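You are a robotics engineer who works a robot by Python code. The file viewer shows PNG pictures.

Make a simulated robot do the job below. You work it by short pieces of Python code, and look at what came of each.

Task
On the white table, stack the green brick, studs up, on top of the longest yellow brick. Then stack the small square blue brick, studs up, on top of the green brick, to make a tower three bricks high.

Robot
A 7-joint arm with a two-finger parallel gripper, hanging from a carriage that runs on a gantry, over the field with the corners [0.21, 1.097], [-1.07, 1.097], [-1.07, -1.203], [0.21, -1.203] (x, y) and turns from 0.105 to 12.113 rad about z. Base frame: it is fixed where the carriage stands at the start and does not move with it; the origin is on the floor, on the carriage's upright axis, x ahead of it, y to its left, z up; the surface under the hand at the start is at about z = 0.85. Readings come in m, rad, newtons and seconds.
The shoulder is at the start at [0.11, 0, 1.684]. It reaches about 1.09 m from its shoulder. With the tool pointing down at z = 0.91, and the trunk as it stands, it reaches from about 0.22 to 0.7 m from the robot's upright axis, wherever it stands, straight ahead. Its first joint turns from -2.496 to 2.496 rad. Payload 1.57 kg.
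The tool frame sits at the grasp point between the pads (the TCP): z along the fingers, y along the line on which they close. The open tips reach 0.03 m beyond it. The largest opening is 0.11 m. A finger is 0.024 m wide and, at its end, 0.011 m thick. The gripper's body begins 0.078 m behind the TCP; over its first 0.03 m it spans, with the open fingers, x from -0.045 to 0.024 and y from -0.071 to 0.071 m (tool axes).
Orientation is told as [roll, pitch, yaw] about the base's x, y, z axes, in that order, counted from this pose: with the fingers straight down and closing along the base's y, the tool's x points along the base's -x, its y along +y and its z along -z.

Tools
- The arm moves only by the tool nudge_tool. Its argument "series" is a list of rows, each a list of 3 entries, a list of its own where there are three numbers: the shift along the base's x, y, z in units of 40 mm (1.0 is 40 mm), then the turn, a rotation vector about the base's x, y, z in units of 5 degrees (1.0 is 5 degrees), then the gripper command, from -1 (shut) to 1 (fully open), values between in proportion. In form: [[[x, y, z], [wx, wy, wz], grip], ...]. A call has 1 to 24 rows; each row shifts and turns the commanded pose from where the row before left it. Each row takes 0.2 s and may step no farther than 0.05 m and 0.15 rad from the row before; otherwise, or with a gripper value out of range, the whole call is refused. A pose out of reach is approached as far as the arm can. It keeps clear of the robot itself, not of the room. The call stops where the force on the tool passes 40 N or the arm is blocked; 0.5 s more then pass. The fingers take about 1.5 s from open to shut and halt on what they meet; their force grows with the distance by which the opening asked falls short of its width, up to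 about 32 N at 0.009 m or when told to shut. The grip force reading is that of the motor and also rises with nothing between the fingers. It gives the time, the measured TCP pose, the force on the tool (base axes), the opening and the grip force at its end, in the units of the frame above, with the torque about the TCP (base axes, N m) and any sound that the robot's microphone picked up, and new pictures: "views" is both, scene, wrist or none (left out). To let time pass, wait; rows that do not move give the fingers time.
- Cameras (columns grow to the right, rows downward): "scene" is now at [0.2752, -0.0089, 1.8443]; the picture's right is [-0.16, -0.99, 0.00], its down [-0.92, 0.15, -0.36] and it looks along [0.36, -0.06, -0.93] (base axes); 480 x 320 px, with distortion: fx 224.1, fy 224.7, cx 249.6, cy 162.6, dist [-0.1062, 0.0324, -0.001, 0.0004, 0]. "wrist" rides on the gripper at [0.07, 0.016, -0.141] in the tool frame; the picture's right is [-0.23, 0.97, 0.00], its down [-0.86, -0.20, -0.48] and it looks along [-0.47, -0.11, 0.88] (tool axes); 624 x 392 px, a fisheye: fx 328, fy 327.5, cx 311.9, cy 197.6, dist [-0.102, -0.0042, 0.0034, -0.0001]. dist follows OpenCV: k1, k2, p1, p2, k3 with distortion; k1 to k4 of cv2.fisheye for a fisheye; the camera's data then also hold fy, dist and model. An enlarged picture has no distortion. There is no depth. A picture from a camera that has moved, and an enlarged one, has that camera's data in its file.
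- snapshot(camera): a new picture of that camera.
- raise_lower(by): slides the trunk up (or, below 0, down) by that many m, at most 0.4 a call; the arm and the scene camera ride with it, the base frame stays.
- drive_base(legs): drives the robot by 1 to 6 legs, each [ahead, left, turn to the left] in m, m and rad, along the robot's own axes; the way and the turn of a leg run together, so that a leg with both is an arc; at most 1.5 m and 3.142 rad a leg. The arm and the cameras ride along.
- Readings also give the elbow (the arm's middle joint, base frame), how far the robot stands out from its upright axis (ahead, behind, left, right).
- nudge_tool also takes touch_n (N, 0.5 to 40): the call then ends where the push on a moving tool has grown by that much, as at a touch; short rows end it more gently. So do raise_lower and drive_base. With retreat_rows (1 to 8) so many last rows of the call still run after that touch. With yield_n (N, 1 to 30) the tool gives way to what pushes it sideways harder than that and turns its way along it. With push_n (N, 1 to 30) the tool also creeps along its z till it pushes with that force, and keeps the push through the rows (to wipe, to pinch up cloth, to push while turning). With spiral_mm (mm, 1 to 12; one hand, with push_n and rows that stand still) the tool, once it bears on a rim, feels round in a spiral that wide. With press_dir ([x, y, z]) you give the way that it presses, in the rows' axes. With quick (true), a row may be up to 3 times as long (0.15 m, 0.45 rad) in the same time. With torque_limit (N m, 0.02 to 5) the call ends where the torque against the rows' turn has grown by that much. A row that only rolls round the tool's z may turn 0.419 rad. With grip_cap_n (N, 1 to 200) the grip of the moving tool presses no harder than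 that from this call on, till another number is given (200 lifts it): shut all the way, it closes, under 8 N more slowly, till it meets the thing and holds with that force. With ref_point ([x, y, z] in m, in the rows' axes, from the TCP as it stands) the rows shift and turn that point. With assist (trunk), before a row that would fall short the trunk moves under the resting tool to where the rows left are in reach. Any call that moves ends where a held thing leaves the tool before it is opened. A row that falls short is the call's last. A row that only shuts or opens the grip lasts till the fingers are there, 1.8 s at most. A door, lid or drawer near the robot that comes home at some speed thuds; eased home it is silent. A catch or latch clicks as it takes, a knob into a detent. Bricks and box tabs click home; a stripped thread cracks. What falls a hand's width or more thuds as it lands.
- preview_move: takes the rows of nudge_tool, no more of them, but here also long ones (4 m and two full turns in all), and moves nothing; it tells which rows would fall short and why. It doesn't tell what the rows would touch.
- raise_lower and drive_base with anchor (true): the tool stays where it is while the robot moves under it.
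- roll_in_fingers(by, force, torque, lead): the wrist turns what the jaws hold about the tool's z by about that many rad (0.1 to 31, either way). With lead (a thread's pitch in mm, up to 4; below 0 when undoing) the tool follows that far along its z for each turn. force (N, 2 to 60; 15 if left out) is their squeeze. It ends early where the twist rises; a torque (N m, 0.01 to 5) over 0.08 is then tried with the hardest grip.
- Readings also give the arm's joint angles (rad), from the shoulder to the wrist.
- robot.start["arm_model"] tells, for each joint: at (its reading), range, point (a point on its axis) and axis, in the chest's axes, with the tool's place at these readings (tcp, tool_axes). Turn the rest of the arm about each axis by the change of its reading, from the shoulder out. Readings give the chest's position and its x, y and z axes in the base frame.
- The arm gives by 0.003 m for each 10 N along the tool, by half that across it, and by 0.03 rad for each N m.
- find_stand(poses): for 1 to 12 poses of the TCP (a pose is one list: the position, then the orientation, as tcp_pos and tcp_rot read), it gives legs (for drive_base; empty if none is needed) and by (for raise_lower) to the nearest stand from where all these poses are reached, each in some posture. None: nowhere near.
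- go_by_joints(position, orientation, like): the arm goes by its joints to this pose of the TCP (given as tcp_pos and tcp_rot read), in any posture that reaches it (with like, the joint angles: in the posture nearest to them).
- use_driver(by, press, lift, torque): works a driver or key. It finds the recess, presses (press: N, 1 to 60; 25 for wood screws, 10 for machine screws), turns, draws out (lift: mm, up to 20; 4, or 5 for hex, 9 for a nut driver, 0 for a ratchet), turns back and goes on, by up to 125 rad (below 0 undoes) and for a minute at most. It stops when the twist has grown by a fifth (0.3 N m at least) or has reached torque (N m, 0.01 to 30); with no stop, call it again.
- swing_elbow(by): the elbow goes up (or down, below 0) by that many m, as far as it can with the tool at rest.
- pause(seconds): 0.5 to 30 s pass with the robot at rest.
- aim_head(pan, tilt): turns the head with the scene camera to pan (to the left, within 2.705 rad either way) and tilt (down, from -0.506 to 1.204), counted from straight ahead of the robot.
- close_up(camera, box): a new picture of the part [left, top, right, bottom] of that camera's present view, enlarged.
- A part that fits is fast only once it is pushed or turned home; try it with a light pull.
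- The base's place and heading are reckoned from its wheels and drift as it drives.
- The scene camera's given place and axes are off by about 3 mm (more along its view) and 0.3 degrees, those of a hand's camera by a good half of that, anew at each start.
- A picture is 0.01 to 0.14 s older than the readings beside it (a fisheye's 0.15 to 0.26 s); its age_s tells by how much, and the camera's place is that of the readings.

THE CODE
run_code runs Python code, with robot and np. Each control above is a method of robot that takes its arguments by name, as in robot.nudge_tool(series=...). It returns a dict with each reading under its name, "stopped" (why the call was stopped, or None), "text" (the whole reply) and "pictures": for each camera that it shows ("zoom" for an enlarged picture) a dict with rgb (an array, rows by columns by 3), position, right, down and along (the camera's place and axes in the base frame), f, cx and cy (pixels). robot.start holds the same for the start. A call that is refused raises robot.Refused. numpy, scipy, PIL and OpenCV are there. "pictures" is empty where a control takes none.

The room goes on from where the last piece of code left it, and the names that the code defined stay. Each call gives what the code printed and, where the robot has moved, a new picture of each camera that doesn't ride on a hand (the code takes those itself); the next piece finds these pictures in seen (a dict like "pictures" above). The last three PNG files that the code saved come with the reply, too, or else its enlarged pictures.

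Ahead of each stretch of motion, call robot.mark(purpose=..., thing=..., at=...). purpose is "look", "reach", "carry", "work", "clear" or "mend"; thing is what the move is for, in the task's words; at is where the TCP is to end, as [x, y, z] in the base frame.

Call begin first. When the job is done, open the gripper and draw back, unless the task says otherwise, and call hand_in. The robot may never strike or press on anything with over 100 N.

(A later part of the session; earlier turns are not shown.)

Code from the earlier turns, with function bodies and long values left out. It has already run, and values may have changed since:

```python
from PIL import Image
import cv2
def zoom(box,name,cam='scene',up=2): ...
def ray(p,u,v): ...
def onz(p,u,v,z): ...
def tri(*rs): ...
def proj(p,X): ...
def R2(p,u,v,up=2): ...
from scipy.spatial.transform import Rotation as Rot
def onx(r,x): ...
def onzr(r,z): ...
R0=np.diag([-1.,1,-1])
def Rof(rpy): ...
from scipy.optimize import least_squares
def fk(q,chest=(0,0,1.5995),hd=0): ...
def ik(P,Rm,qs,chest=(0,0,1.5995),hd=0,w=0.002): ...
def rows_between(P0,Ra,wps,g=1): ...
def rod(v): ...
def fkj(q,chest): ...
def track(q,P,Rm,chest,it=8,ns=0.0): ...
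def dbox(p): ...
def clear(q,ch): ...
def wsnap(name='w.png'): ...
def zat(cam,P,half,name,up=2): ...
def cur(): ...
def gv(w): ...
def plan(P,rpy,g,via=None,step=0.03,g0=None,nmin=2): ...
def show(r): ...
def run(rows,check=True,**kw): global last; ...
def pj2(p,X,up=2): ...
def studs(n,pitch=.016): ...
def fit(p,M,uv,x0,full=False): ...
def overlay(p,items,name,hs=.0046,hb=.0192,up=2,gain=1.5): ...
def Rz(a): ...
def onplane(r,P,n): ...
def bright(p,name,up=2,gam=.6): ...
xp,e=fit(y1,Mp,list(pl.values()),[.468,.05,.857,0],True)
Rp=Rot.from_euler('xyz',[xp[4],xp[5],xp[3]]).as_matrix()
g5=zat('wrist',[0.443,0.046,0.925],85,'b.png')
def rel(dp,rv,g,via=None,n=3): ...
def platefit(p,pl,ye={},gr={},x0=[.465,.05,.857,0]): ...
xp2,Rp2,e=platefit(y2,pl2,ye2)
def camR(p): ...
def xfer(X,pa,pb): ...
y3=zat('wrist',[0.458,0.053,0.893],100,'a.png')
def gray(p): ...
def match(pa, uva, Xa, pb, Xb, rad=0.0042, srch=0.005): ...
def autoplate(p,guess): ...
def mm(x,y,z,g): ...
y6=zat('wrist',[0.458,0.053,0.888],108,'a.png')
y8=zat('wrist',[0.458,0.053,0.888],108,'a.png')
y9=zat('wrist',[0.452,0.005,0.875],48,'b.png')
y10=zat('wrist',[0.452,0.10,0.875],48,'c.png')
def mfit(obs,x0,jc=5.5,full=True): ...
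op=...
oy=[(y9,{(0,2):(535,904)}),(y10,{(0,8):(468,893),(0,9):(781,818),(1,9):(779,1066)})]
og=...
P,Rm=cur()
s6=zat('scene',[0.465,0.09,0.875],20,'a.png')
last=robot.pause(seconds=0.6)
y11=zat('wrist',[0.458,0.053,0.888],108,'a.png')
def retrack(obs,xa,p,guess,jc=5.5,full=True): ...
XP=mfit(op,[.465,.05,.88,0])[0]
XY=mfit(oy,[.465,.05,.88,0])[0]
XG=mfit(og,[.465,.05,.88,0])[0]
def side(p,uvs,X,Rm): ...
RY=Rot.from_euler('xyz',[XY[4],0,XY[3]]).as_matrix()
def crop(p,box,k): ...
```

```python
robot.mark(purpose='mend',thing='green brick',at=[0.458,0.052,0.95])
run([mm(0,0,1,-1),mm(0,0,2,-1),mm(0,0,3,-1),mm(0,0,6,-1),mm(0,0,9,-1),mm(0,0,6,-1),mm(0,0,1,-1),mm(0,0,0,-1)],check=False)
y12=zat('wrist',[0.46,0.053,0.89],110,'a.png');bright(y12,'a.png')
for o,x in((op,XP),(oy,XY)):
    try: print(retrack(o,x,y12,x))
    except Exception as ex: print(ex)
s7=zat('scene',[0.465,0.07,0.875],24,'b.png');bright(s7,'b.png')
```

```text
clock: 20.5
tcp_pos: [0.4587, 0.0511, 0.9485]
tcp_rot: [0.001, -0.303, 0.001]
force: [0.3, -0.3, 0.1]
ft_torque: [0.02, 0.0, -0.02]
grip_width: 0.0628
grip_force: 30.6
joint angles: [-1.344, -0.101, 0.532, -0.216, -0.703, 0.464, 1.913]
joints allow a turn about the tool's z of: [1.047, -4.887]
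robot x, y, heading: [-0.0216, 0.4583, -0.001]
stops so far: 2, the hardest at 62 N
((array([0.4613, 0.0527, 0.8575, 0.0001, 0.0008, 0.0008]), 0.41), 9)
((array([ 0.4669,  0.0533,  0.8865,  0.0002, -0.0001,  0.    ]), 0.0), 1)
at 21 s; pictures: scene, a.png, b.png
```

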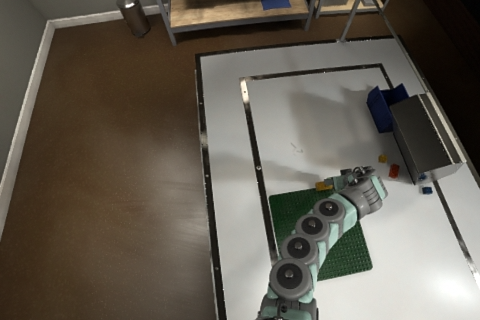

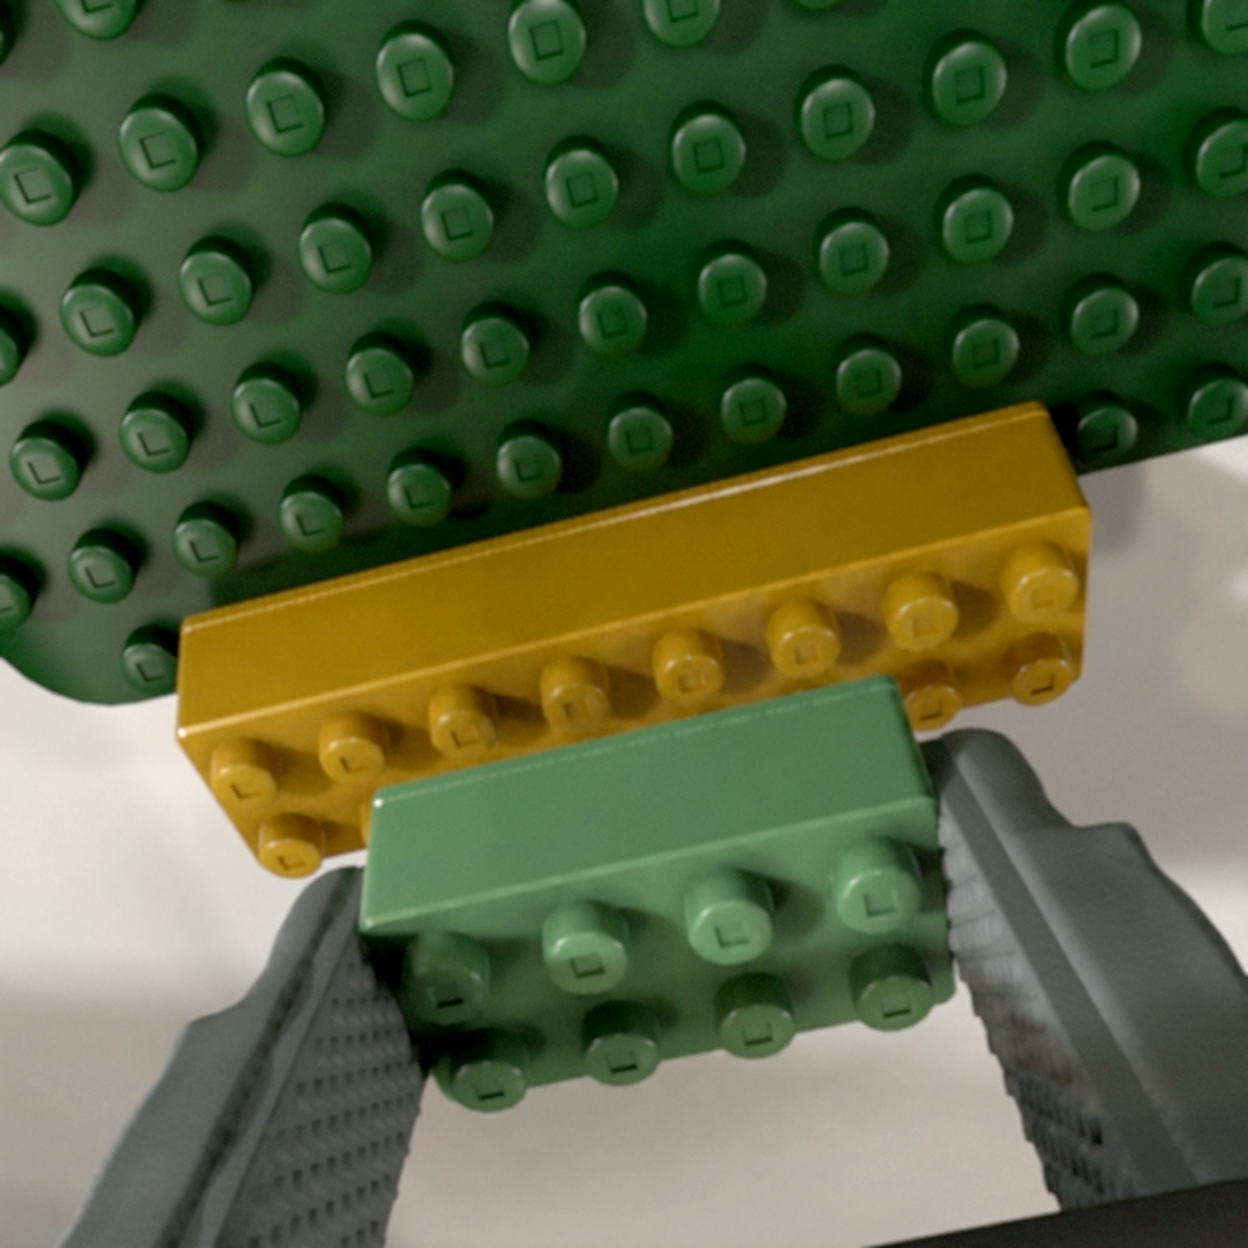

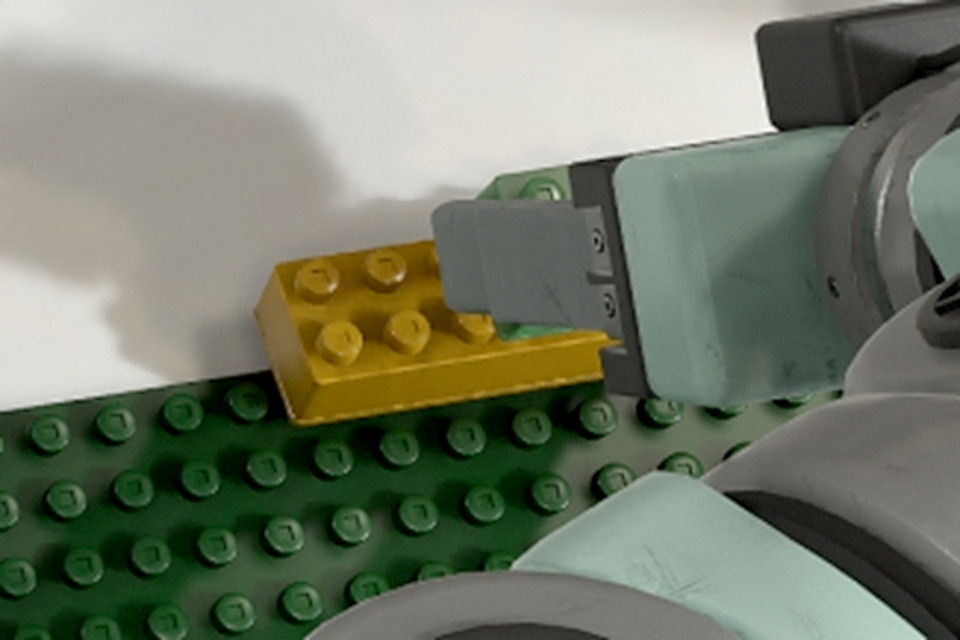

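```python
oy2=[(y12,{(0,2):(245,789),(0,3):(355,763),(0,4):(465,735),(0,5):(578,709),(0,6):(692,682),(0,7):(808,654),(0,8):(926,626),(0,9):(1045,597),(1,2):(291,860),(1,8):(931,710),(1,9):(1043,683)})]
XY2,e=mfit(oy2,[.465,.05,.885,0]);print(XY2,e)
RY2=Rot.from_euler('xyz',[XY2[4],XY2[5],XY2[3]]).as_matrix()
def rpy_of(Rm): return Rot.from_matrix(Rm@R0.T).as_euler('xyz')
Ryg=RY2@Rof([0,0,np.pi/2]);Pyg=XY2[:3]+RY2@[0,0,-.0287+.010+.03];print(Pyg,rpy_of(Ryg))
P,Rm=cur();R90=Rof([0,0,np.pi/2])
for gx,gy in [(.53,.16),(.55,.13),(.56,.1)]:
    seq=[([gx,gy,.93],Rm),([gx,gy,.886],Rm),([gx-.005,gy,.94],Rm),(Pyg+RY2@[0,0,.045],Ryg),(Pyg,Ryg),([.487,.053,.91],R90),([.487,.053,.891],R90),([.487,.053,.94],R90),([gx,gy,.94],R90),([gx,gy,.888],R90),([gx,gy,.94],R90),([.487,.053,.94],R90),([.487,.053,.912],R90)]
    print(gx,gy,robot.preview_move(series=rows_between(P,Rm,seq,-1))['text'])
```

```text
[ 0.4669  0.0532  0.884  -0.0031 -0.0147  0.2107] 0.38
[0.4692 0.0534 0.895 ] [0.2107 0.0143 1.5708]
0.53 0.16 would fall short: row 5 (row 5: the arm can't take that pose from this posture; short by 0.03 m and 0.0 rad; another posture of the arm reaches the last pose; with assist the robot looks for a place from which the rows are in reach)
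0.55 0.13 would fall short: row 5 (row 5: the arm can't take that pose from this posture; short by 0.03 m and 0.0 rad; another posture of the arm reaches the last pose; with assist the robot looks for a place from which the rows are in reach)
0.56 0.1 would fall short: row 5, 10 (row 5: the arm can't take that pose from this posture; short by 0.028 m and 0.0 rad; another posture of the arm reaches the last pose; with assist the robot looks for a place from which the rows are in reach)
at 21 s; pictures: scene
```

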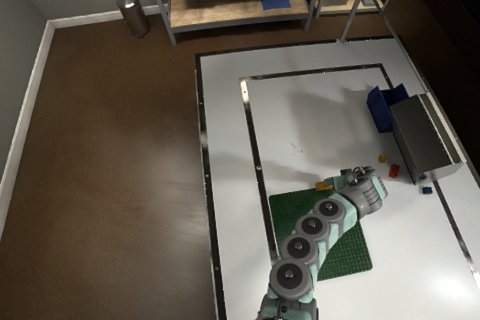

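```python
for gx,gy in [(.53,.16),(.55,.13),(.56,.1),(.565,.07)]:
  for dz in (.035,):
    seq=[([gx,gy,.886],Rm),([gx-.005,gy,.93],Rm),(Pyg+RY2@[0,0,.045],Ryg),(Pyg,Ryg),([.487,.053,.91],R90),([.487,.053,.891],R90),([.487,.053,.93],R90),([gx,gy,.93],R90),([gx,gy,.888],R90),([gx,gy,.93],R90),([.487,.053,.93],R90),([.487,.053,.912],R90)]
    seq=[([gx,gy,.93],Rm)]+[(np.array(a)+[0,0,dz],b) for a,b in seq]
    print(gx,gy,dz,robot.preview_move(series=rows_between(P,Rm,seq,-1))['text'])
```

```text
0.53 0.16 0.035 every row is in reach
0.55 0.13 0.035 every row is in reach
0.56 0.1 0.035 every row is in reach
0.565 0.07 0.035 would fall short: row 10 (row 10: joint 1 at its end (1 is at the shoulder); short by 0.022 m and 0.0 rad; another posture of the arm reaches the last pose; with assist the robot looks for a place from which the rows are in reach)
at 21 s; pictures: scene
```

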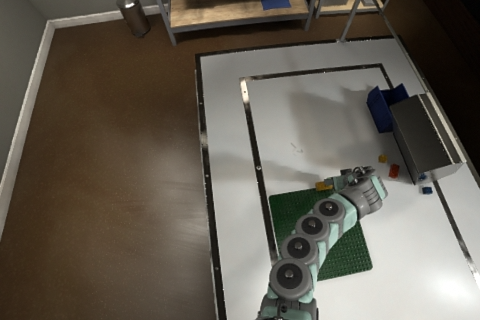

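```python
robot.mark(purpose='mend',thing='green brick',at=[0.55,0.13,0.886])
r=run(plan([.55,.13,.922],[-.008,-.315,0],-1,via=[.52,.105,.95]))
if r and not r['stopped']:
    last=robot.raise_lower(by=-0.038,touch_n=3);show(last)
w=wsnap()
```

```text
clock: 22.9
tcp_pos: [0.5491, 0.1307, 0.9208]
tcp_rot: [-0.006, -0.31, 0.002]
force: [0.9, -0.7, 0.2]
ft_torque: [0.0, 0.02, 0.01]
grip_width: 0.0628
grip_force: 30.1
joint angles: [-1.545, -0.119, 0.501, -0.169, -0.681, 0.4, 2.211]
joints allow a turn about the tool's z of: [0.698, -5.585]
robot x, y, heading: [-0.0216, 0.4583, -0.001]
stops so far: 2, the hardest at 62 N
clock: 26.0
tcp_pos: [0.5501, 0.1318, 0.8845]
tcp_rot: [-0.004, -0.31, 0.002]
force: [-0.7, 0.4, 0.9]
ft_torque: [0.02, -0.02, 0.0]
grip_width: 0.0628
grip_force: 31.3
joint angles: [-1.517, -0.117, 0.513, -0.162, -0.707, 0.398, 2.215]
robot x, y, heading: [-0.0216, 0.4583, -0.001]
stops so far: 2, the hardest at 62 N
stopped: the force on the tool changed by as much as was asked; the commanded pose is now the measured one
at 26 s; pictures: scene, w.png
```

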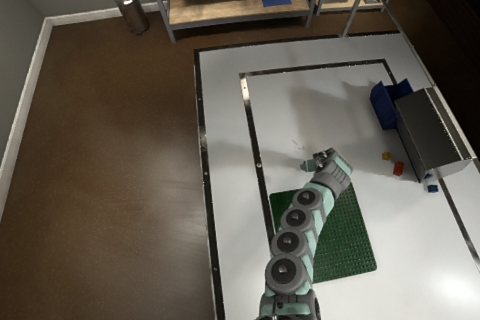

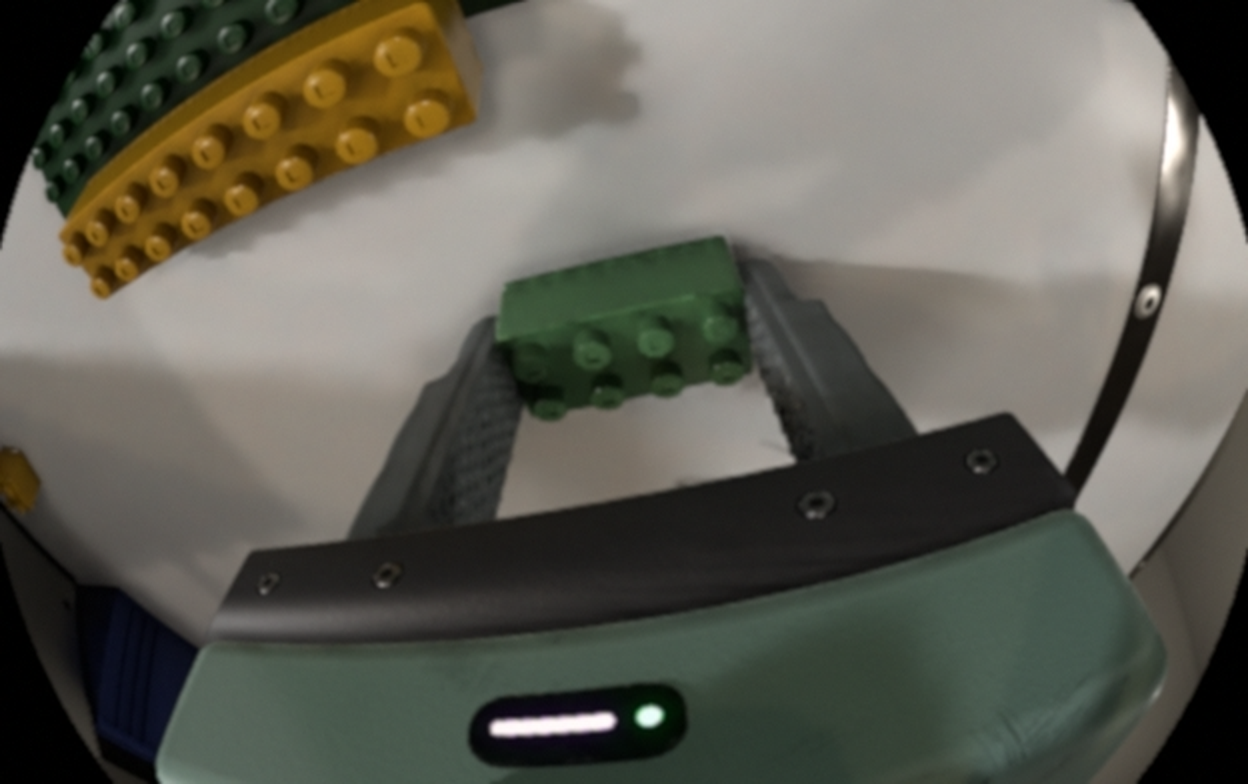

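```python
def plan2(wps,step=0.03):
    # wps: (P,R,g,via) chained from the present pose
    P0,Ra=cur();rows=[];gp=None
    for P,Rb,g,via in wps:
        P=np.array(P,float);rv=Rot.from_matrix(Rb@Ra.T).as_rotvec()
        C=(P0+P)/2 if via is None else np.array(via,float)
        L=np.linalg.norm(C-P0)+np.linalg.norm(P-C)
        n=int(max(2,np.ceil(1.3*L/step),np.ceil(1.25*np.linalg.norm(rv)/.145)))
        u=np.arange(n+1)/n;s=.6*u+.4*(1-np.cos(np.pi*u))/2
        pts=np.array([(1-t)**2*P0+2*t*(1-t)*C+t*t*P for t in s]);gp=g if gp is None else gp
        rows+=[[((pts[i+1]-pts[i])/.04).tolist(),(np.degrees(rv)*(s[i+1]-s[i])/5).tolist(),float(np.clip(gp+(g-gp)*s[i+1],-1,1))] for i in range(n)]
        P0,Ra,gp=P,Rb,g
    return rows
robot.mark(purpose='mend',thing='longest yellow brick',at=Pyg.tolist())
run([mm(0,0,0,gv(.078))],check=False)
P,Rm=cur()
rows=plan2([(P+[-.008,0,.045],Rm,gv(.078),None),(Pyg+RY2@[0,0,.045],Ryg,gv(.06),[.52,.1,.955])]);print(len(rows))
run(rows+[mm(0,0,0,gv(.06))])
w=wsnap()
y13=zat('wrist',XY2[:3],120,'a.png');bright(y13,'a.png')
```

```text
clock: 26.8
tcp_pos: [0.5501, 0.1319, 0.8844]
tcp_rot: [-0.004, -0.31, 0.002]
force: [0.1, -0.9, -0.4]
mean force: [0.14, 0.2, 0.16]
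ft_torque: [-0.02, -0.02, 0.02]
grip_width: 0.0782
grip_force: 0.0
joint angles: [-1.517, -0.117, 0.513, -0.162, -0.707, 0.398, 2.217]
joints allow a turn about the tool's z of: [0.698, -5.585]
robot x, y, heading: [-0.0216, 0.4583, -0.001]
stops so far: 2, the hardest at 62 N
17
clock: 30.7
tcp_pos: [0.4796, 0.0531, 0.9392]
tcp_rot: [0.215, 0.011, 1.57]
force: [0.8, -0.6, -0.5]
ft_torque: [0.0, -0.03, -0.02]
grip_width: 0.0599
grip_force: 0.0
joint angles: [-1.957, -0.335, 0.29, -0.08, -0.438, 0.527, 0.955]
joints allow a turn about the tool's z of: [2.094, -4.014]
robot x, y, heading: [-0.0216, 0.4583, -0.001]
stops so far: 2, the hardest at 62 N
at 31 s; pictures: scene, w.png, a.png
```

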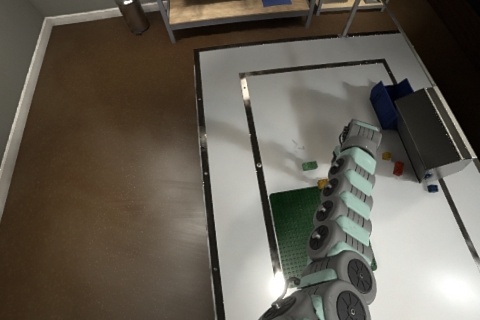

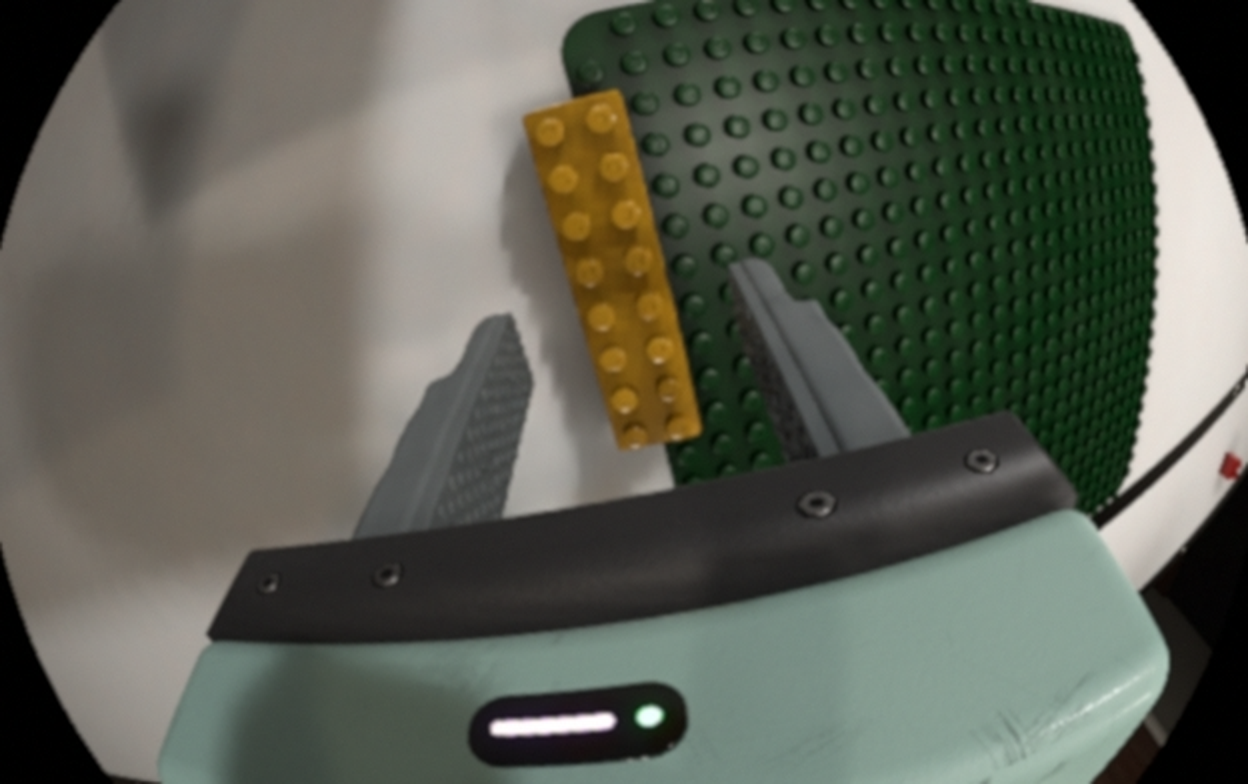

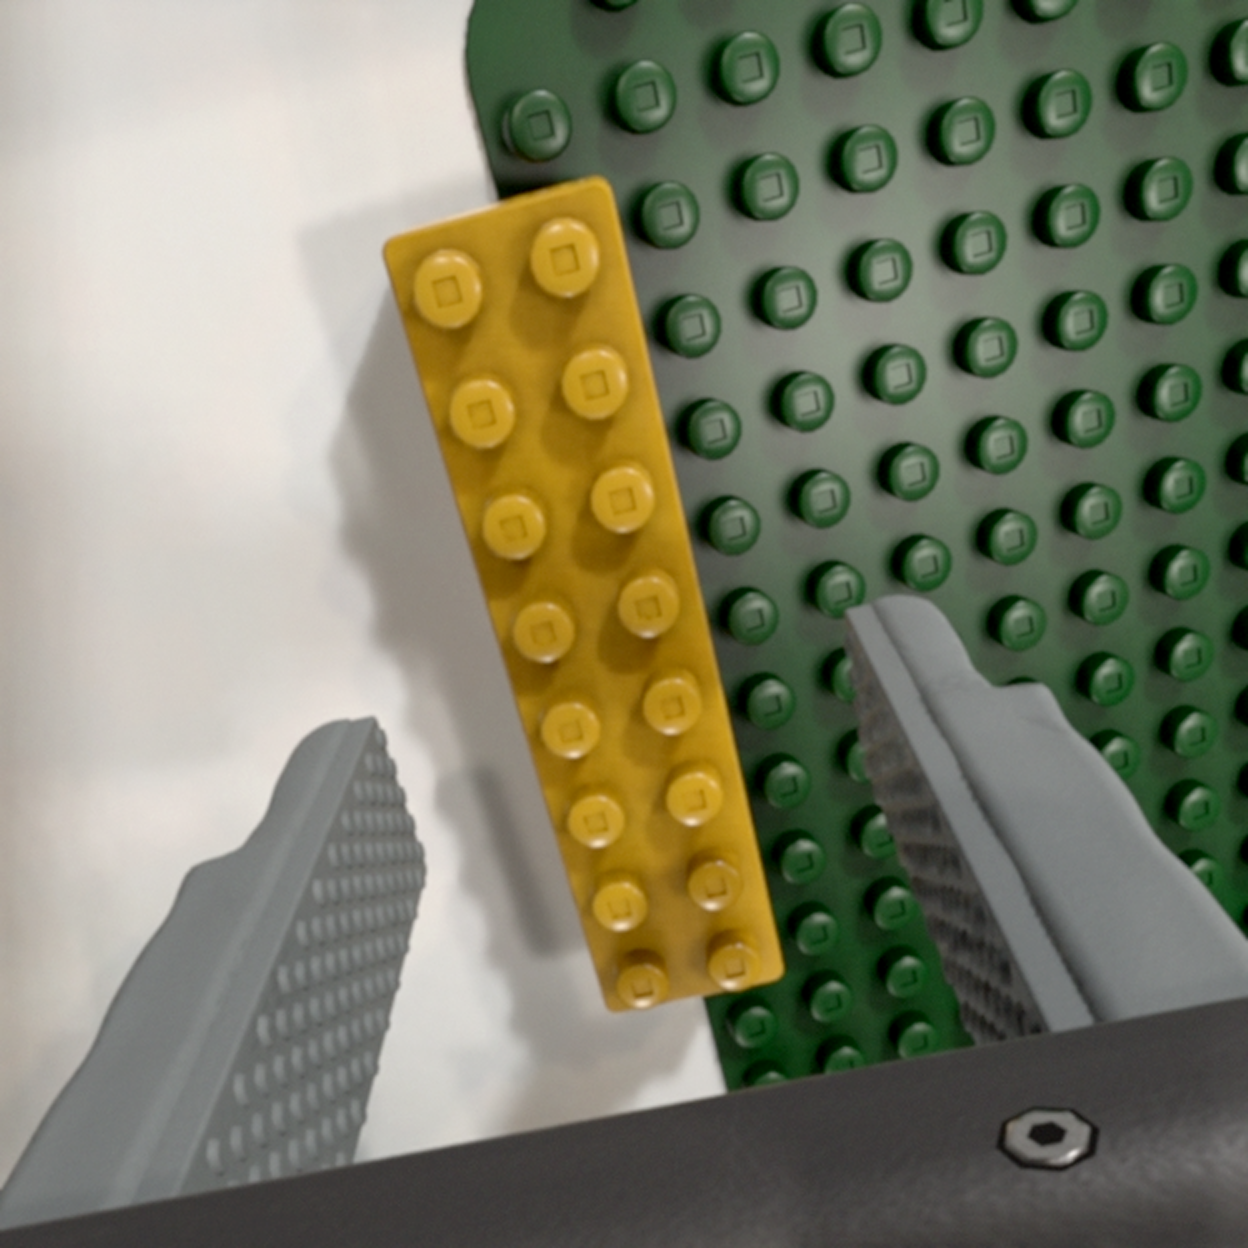

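```python
zoom([560,190,624,270],'c.png','wrist',1)
oy3=[(y13,{(0,2):(565,259),(0,3):(595,384),(0,4):(623,500),(0,5):(648,608),(0,6):(672,708),(0,7):(694,799),(0,8):(715,886),(0,9):(735,967),(1,2):(447,291),(1,3):(481,414),(1,4):(513,528),(1,5):(543,634),(1,6):(570,732),(1,7):(596,822),(1,9):(642,987)})]
XY3,e=mfit(oy3,[.465,.05,.885,0]);print(XY3,e)
RY3=Rot.from_euler('xyz',[XY3[4],XY3[5],XY3[3]]).as_matrix()
op3=[(y13,{(0,1):(540,126),(-1,1):(646,96),(-2,1):(750,68),(-3,1):(853,40),(-1,2):(670,215),(-1,3):(693,326),(-1,4):(714,429),(-1,5):(734,526),(-1,6):(753,617),(-1,7):(771,704),(-1,8):(787,785),(-1,9):(803,861),(-4,2):(969,131),(-4,3):(981,244),(-4,4):(992,348),(-4,5):(1003,446)})]
XP3,e=mfit(op3,[.465,.05,.857,0]);print(XP3,e)
Pyg=XY3[:3]+RY3@[0.0007,0.001,-.0287+.0115+.03];Ryg=RY3@R90;print(Pyg)
if np.linalg.norm(XY3[:3]-XY2[:3])<.006:
    r=run(plan2([(Pyg,Ryg,gv(.05),None)],step=.02))
    if r and not r['stopped']: run([mm(0,0,0,-1)],check=False,grip_cap_n=15)
y14=zat('wrist',XY2[:3],140,'a.png');bright(y14,'a.png')
```

```text
[ 0.468   0.0495  0.8831  0.0056 -0.0223  0.192 ] 0.37
[0.462  0.0492 0.8548 0.0062 0.0053 0.0182] 0.44
[0.4712 0.0508 0.8955]
clock: 31.8
tcp_pos: [0.47, 0.051, 0.8956]
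tcp_rot: [0.19, 0.021, 1.578]
force: [0.1, -0.4, -0.5]
ft_torque: [0.02, 0.01, 0.01]
grip_width: 0.0501
grip_force: 0.1
joint angles: [-2.023, -0.347, 0.227, -0.031, -0.372, 0.454, 0.969]
joints allow a turn about the tool's z of: [2.094, -4.014]
robot x, y, heading: [-0.0216, 0.4583, -0.001]
stops so far: 2, the hardest at 62 N
clock: 33.6
tcp_pos: [0.4703, 0.0512, 0.8954]
tcp_rot: [0.188, 0.021, 1.578]
force: [-0.9, -0.7, 0.3]
mean force: [-0.11, 0.08, 0.08]
ft_torque: [0.0, -0.02, -0.02]
grip_width: 0.0315
grip_force: 15.9
joint angles: [-2.025, -0.347, 0.225, -0.031, -0.37, 0.454, 0.969]
joints allow a turn about the tool's z of: [2.094, -4.014]
robot x, y, heading: [-0.0216, 0.4583, -0.001]
stops so far: 2, the hardest at 62 N
at 34 s; pictures: scene, c.png, a.png
```

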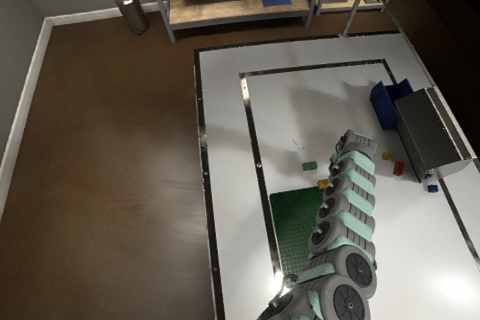

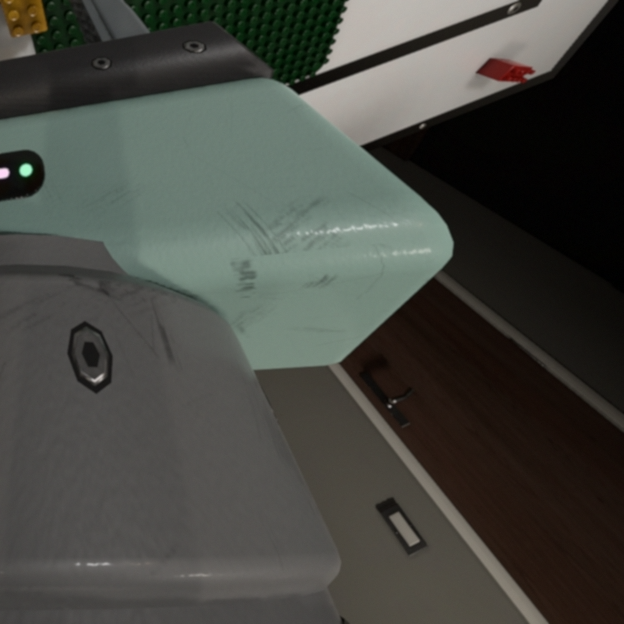

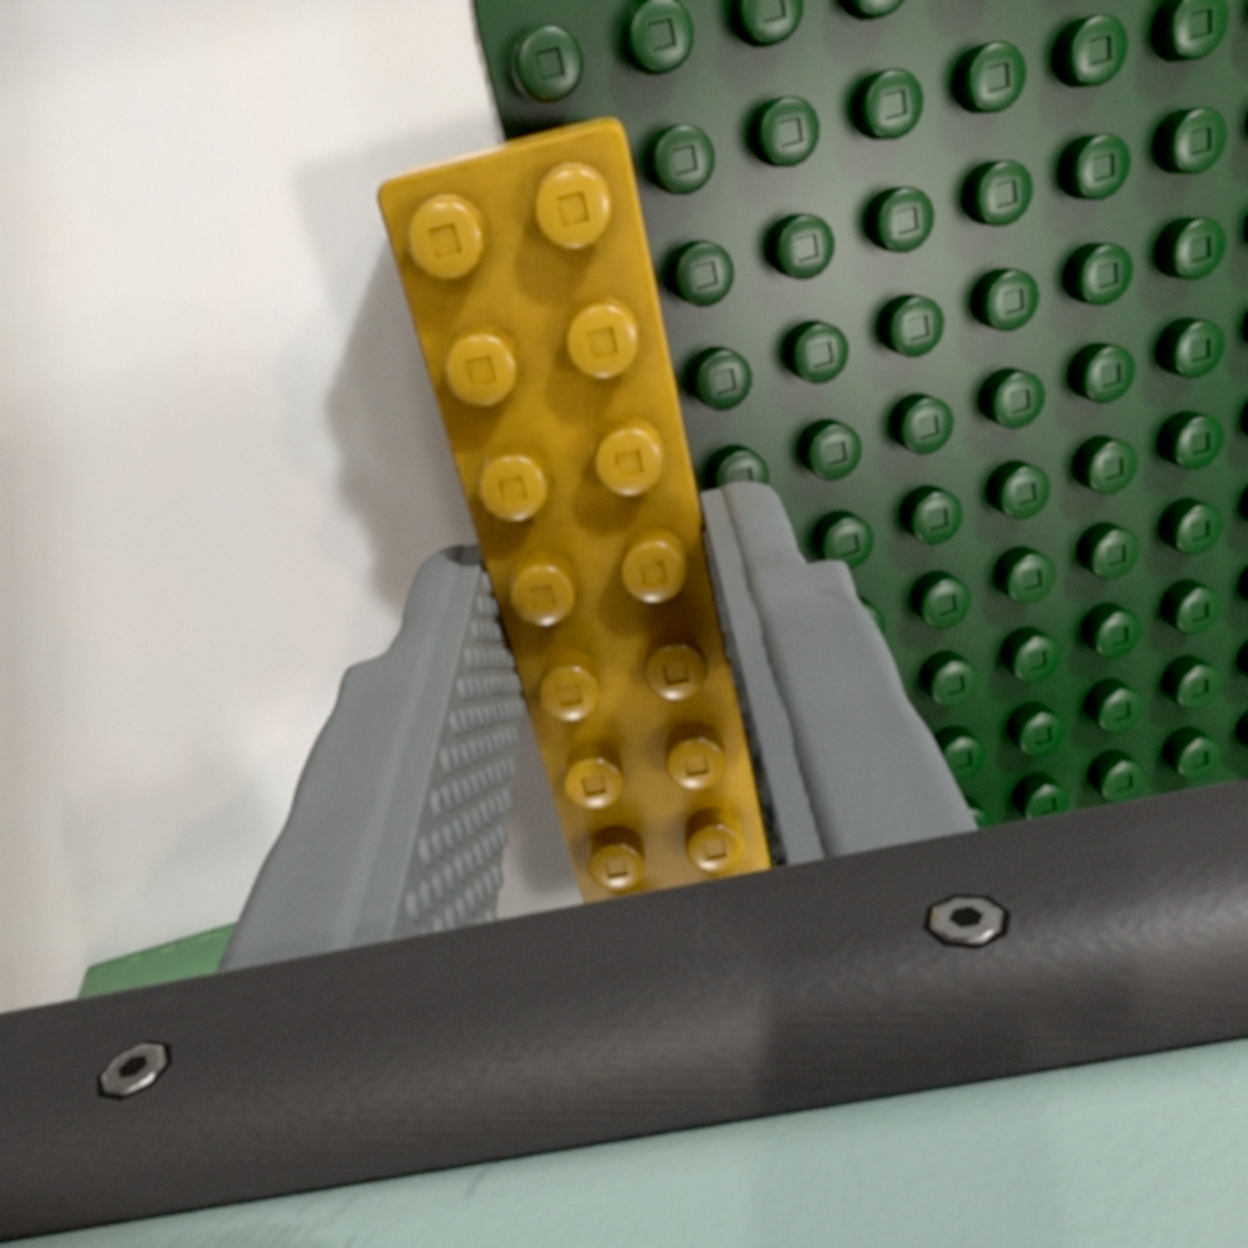

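```python
oy4=[(y14,{(0,2):(574,208),(0,3):(603,342),(0,4):(629,462),(0,5):(653,573),(0,6):(676,673),(0,7):(696,765),(0,8):(714,849),(1,2):(444,240),(1,3):(480,371),(1,4):(512,489),(1,5):(541,597),(1,6):(568,695),(1,7):(593,785),(1,8):(616,868)})]
XY4,e=mfit(oy4,[.465,.05,.885,0]);print(XY4,e)
robot.mark(purpose='mend',thing='longest yellow brick',at=[0.489,0.051,0.891])
r=run(plan2([([.489,.051,.898],R90,-1,[.478,.051,.918])],step=.012))
if r and not r['stopped']:
    run([mm(0,0,-2,-1)]*5,check=False,touch_n=3)
y15=zat('wrist',[.489,.051,.875],140,'a.png');bright(y15,'a.png')
```

```text
[ 0.4677  0.0497  0.8847 -0.0038 -0.0301  0.1753] 0.39
clock: 35.3
tcp_pos: [0.4888, 0.0505, 0.8993]
tcp_rot: [-0.002, 0.006, 1.575]
force: [-0.6, -0.1, -0.5]
ft_torque: [-0.02, 0.0, -0.03]
grip_width: 0.0314
grip_force: 15.6
joint angles: [-1.785, -0.279, 0.339, -0.101, -0.443, 0.461, 0.841]
joints allow a turn about the tool's z of: [2.094, -4.014]
robot x, y, heading: [-0.0216, 0.4583, -0.001]
stops so far: 2, the hardest at 62 N
clock: 36.9
tcp_pos: [0.4874, 0.0491, 0.8926]
tcp_rot: [0.0, 0.005, 1.574]
force: [0.2, 0.6, 0.8]
ft_torque: [0.07, -0.07, 0.01]
grip_width: 0.0314
grip_force: 15.3
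joint angles: [-1.798, -0.29, 0.326, -0.084, -0.419, 0.445, 0.86]
joints allow a turn about the tool's z of: [2.094, -4.014]
robot x, y, heading: [-0.0216, 0.4583, -0.001]
stops so far: 2, the hardest at 62 N
stopped in row 5: the force on the tool changed by as much as was asked; the commanded pose now lies on the row's line, as far along as the tool got
at 37 s; pictures: scene, a.png
```

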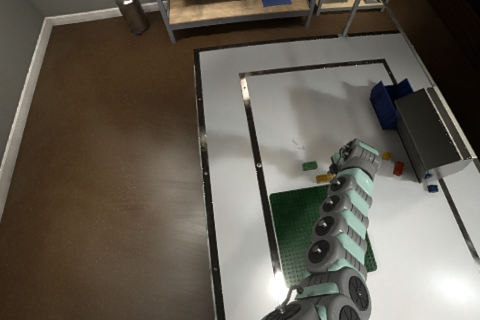

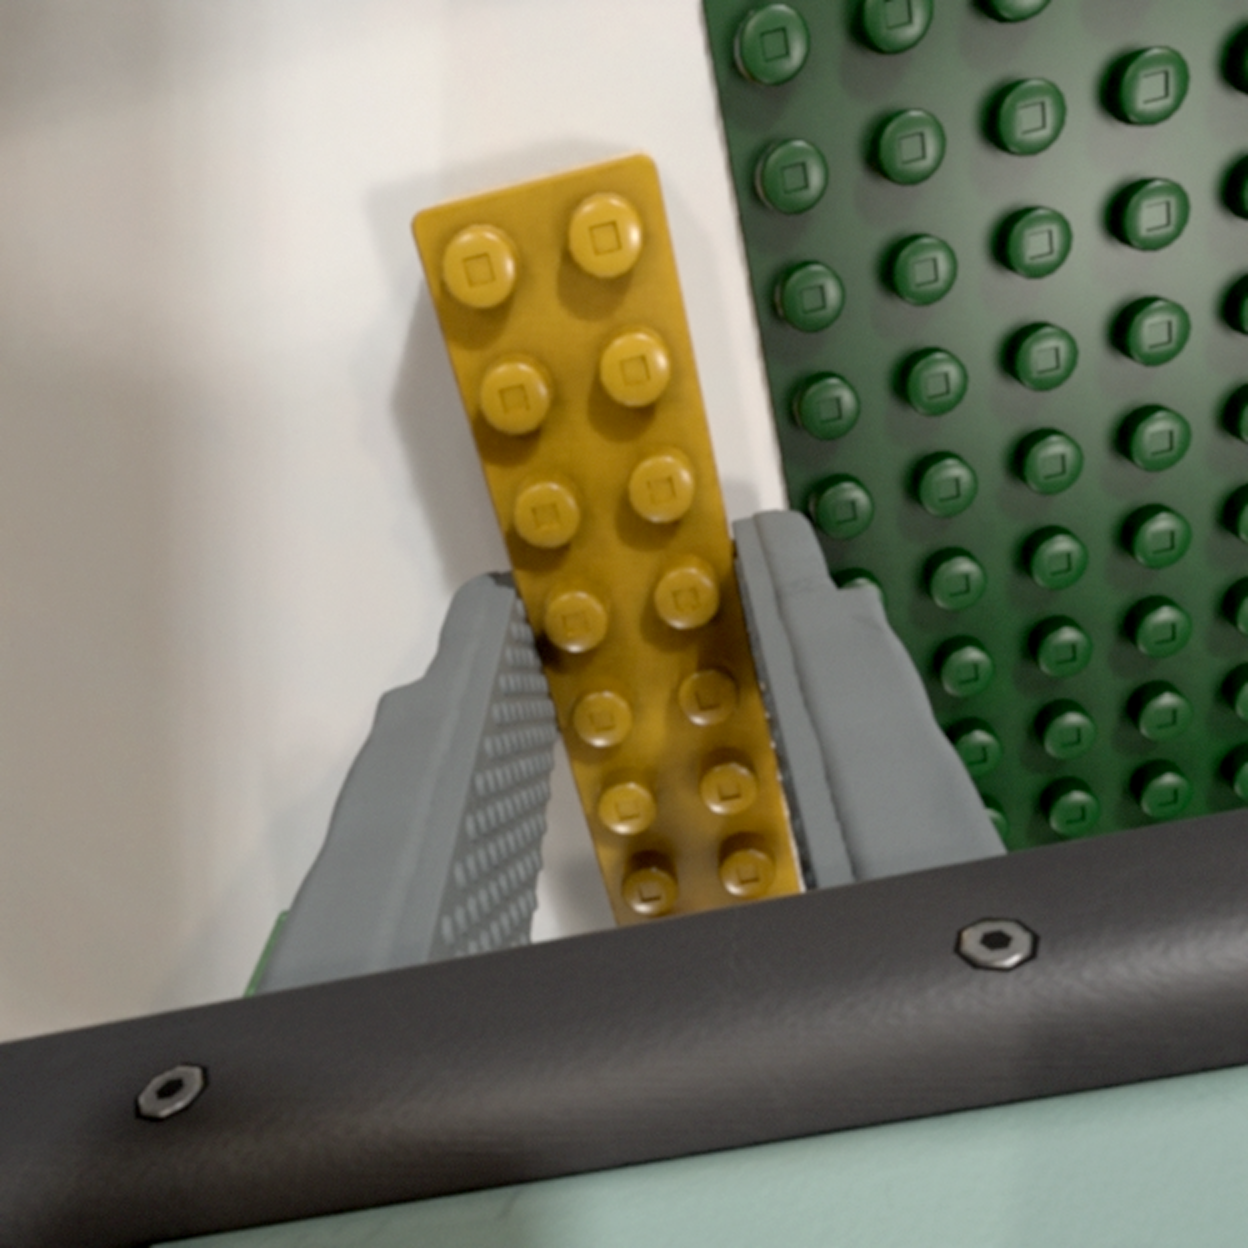

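```python
run([mm(0,0,0,gv(.05))],check=False)
robot.mark(purpose='reach',thing='green brick',at=[0.556,0.130,0.889])
P,Rm=cur()
run(plan2([(P+[0,0,.028],Rm,gv(.05),None),([.556,.130,.925],R90,gv(.055),[.50,.065,.95])])+[mm(0,0,0,gv(.055))])
w=wsnap()
g6=zat('wrist',[.556,.13,.875],85,'a.png');bright(g6,'a.png')
```

```text
clock: 37.6
tcp_pos: [0.4874, 0.0491, 0.8925]
tcp_rot: [0.0, 0.005, 1.574]
force: [0.0, 0.3, -0.4]
mean force: [0.03, -0.05, 0.08]
ft_torque: [0.03, 0.01, 0.0]
grip_width: 0.0503
grip_force: 0.0
joint angles: [-1.798, -0.29, 0.326, -0.084, -0.419, 0.445, 0.86]
joints allow a turn about the tool's z of: [2.094, -4.014]
robot x, y, heading: [-0.0216, 0.4583, -0.001]
stops so far: 2, the hardest at 62 N
clock: 39.9
tcp_pos: [0.5579, 0.1312, 0.9245]
tcp_rot: [0.003, -0.004, 1.57]
force: [-0.2, 0.1, 0.5]
ft_torque: [-0.02, 0.01, 0.02]
grip_width: 0.0544
grip_force: 0.1
joint angles: [-1.878, -0.274, 0.403, -0.11, -0.518, 0.487, 1.026]
joints allow a turn about the tool's z of: [1.92, -4.189]
robot x, y, heading: [-0.0216, 0.4583, -0.001]
stops so far: 2, the hardest at 62 N
at 40 s; pictures: scene, w.png, a.png
```

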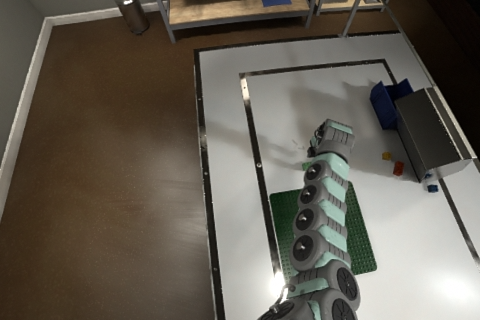

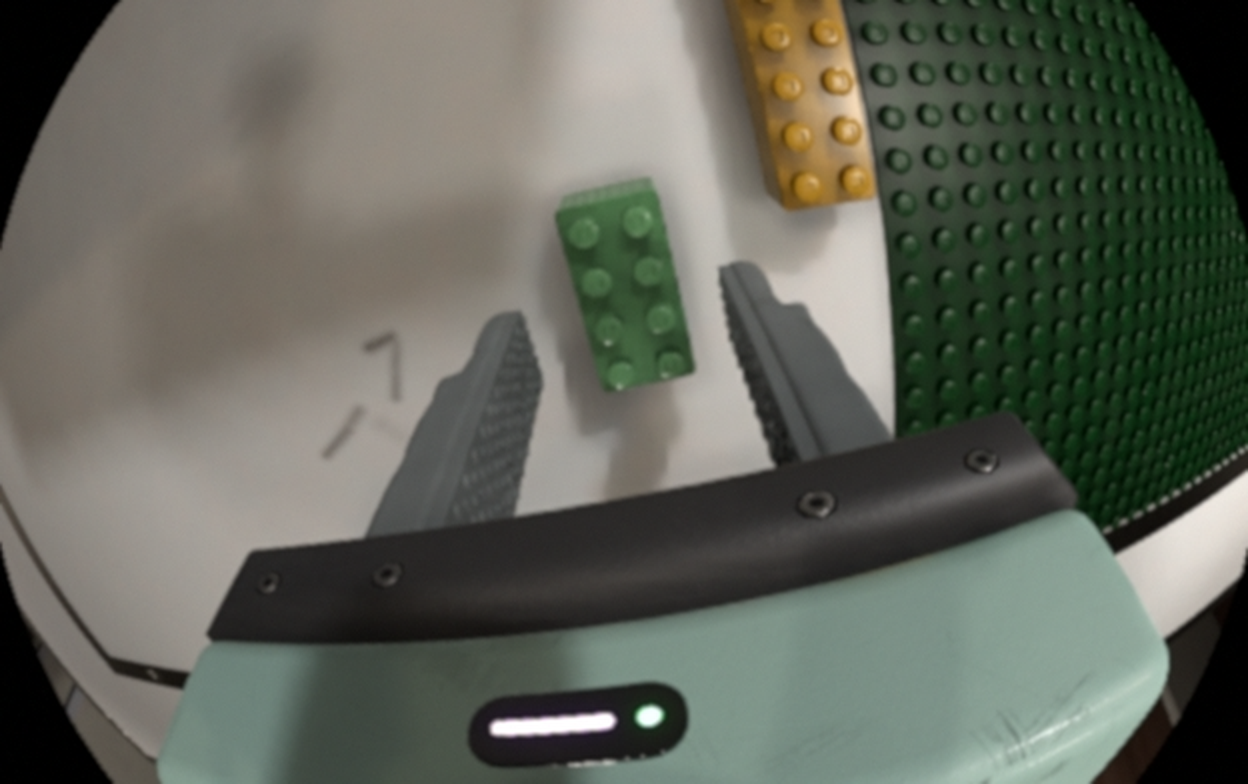

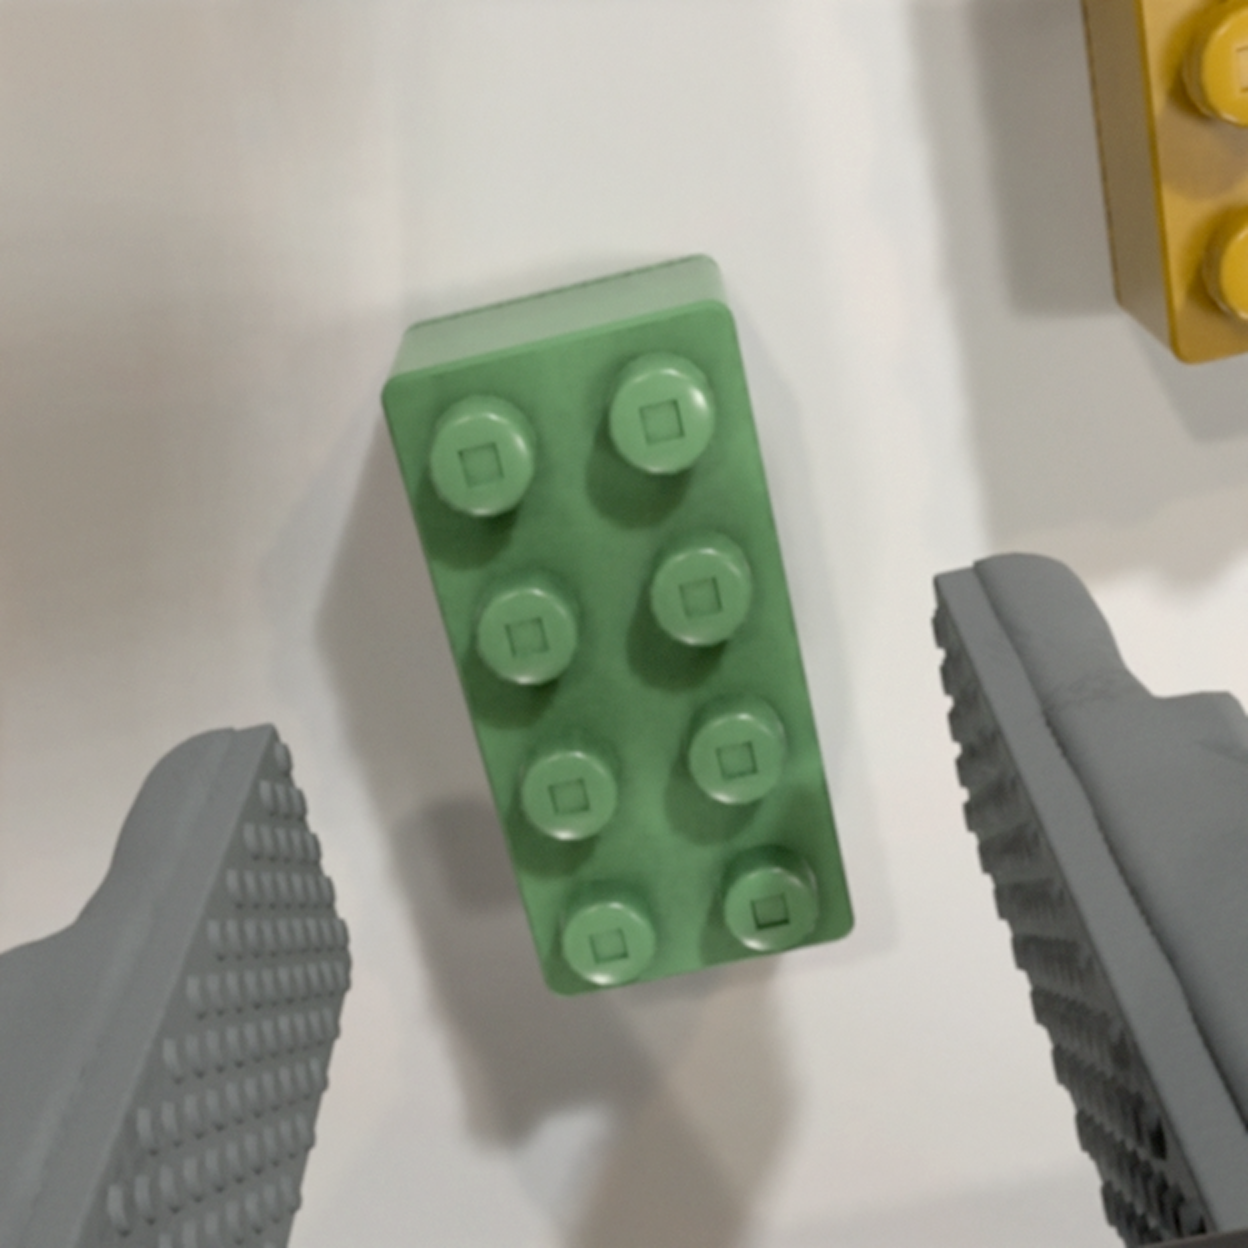

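```python
og6=[(g6,{(0,4):(661,421),(0,5):(700,598),(0,6):(737,760),(0,7):(770,911),(1,4):(481,464),(1,5):(528,637),(1,6):(570,797),(1,7):(609,946)})]
XG6,e=mfit(og6,[.556,.13,.88,0]);print(XG6,e)
Pg=np.array([XG6[0]+.0012,XG6[1]+.0015,.888]);Rg6=Rof([0,0,np.pi/2+XG6[3]])
r=run(plan2([(Pg,Rg6,gv(.05),None)],step=.018))
if r and not r['stopped']:
    r=run([mm(0,0,0,-1)],check=False,grip_cap_n=26)
    g7=zat('wrist',[.556,.13,.875],100,'b.png');bright(g7,'b.png')
    if .028<r['grip_width']<.034:
        robot.mark(purpose='carry',thing='green brick',at=[0.4875,0.0495,0.912])
        P,Rm=cur()
        run(plan2([(P+[0,0,.03],Rm,-1,None),([.4875,.0495,.928],R90,-1,[.535,.105,.965])])+[mm(0,0,0,-1)]*2)
y16=zat('wrist',[.487,.04,.89],125,'a.png');bright(y16,'a.png')
```

```text
[ 0.5557  0.1304  0.8806  0.0035  0.0143 -0.0028] 0.4
clock: 40.9
tcp_pos: [0.5562, 0.1314, 0.8883]
tcp_rot: [0.0, -0.003, 1.57]
force: [-0.6, -0.1, 0.4]
ft_torque: [0.0, -0.01, -0.04]
grip_width: 0.0503
grip_force: 0.0
joint angles: [-1.96, -0.307, 0.333, -0.052, -0.4, 0.424, 1.077]
joints allow a turn about the tool's z of: [1.92, -4.189]
robot x, y, heading: [-0.0216, 0.4583, -0.001]
stops so far: 2, the hardest at 62 N
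clock: 42.2
tcp_pos: [0.557, 0.1327, 0.8886]
tcp_rot: [-0.003, 0.005, 1.572]
force: [0.6, -0.1, 1.8]
mean force: [0.25, 0.08, 0.98]
ft_torque: [0.02, -0.03, -0.01]
grip_width: 0.0313
grip_force: 24.6
joint angles: [-1.953, -0.304, 0.34, -0.056, -0.419, 0.424, 1.08]
joints allow a turn about the tool's z of: [1.92, -4.189]
robot x, y, heading: [-0.0216, 0.4583, -0.001]
stops so far: 2, the hardest at 62 N
clock: 44.6
tcp_pos: [0.4869, 0.0486, 0.9282]
tcp_rot: [0.003, -0.002, 1.573]
force: [0.3, 0.3, 0.1]
mean force: [-0.27, -0.26, -0.43]
ft_torque: [0.01, -0.01, -0.01]
grip_width: 0.0313
grip_force: 24.6
joint angles: [-1.707, -0.264, 0.398, -0.131, -0.529, 0.499, 0.81]
joints allow a turn about the tool's z of: [2.269, -4.014]
robot x, y, heading: [-0.0216, 0.4583, -0.001]
stops so far: 2, the hardest at 62 N
at 45 s; pictures: scene, b.png, a.png
```

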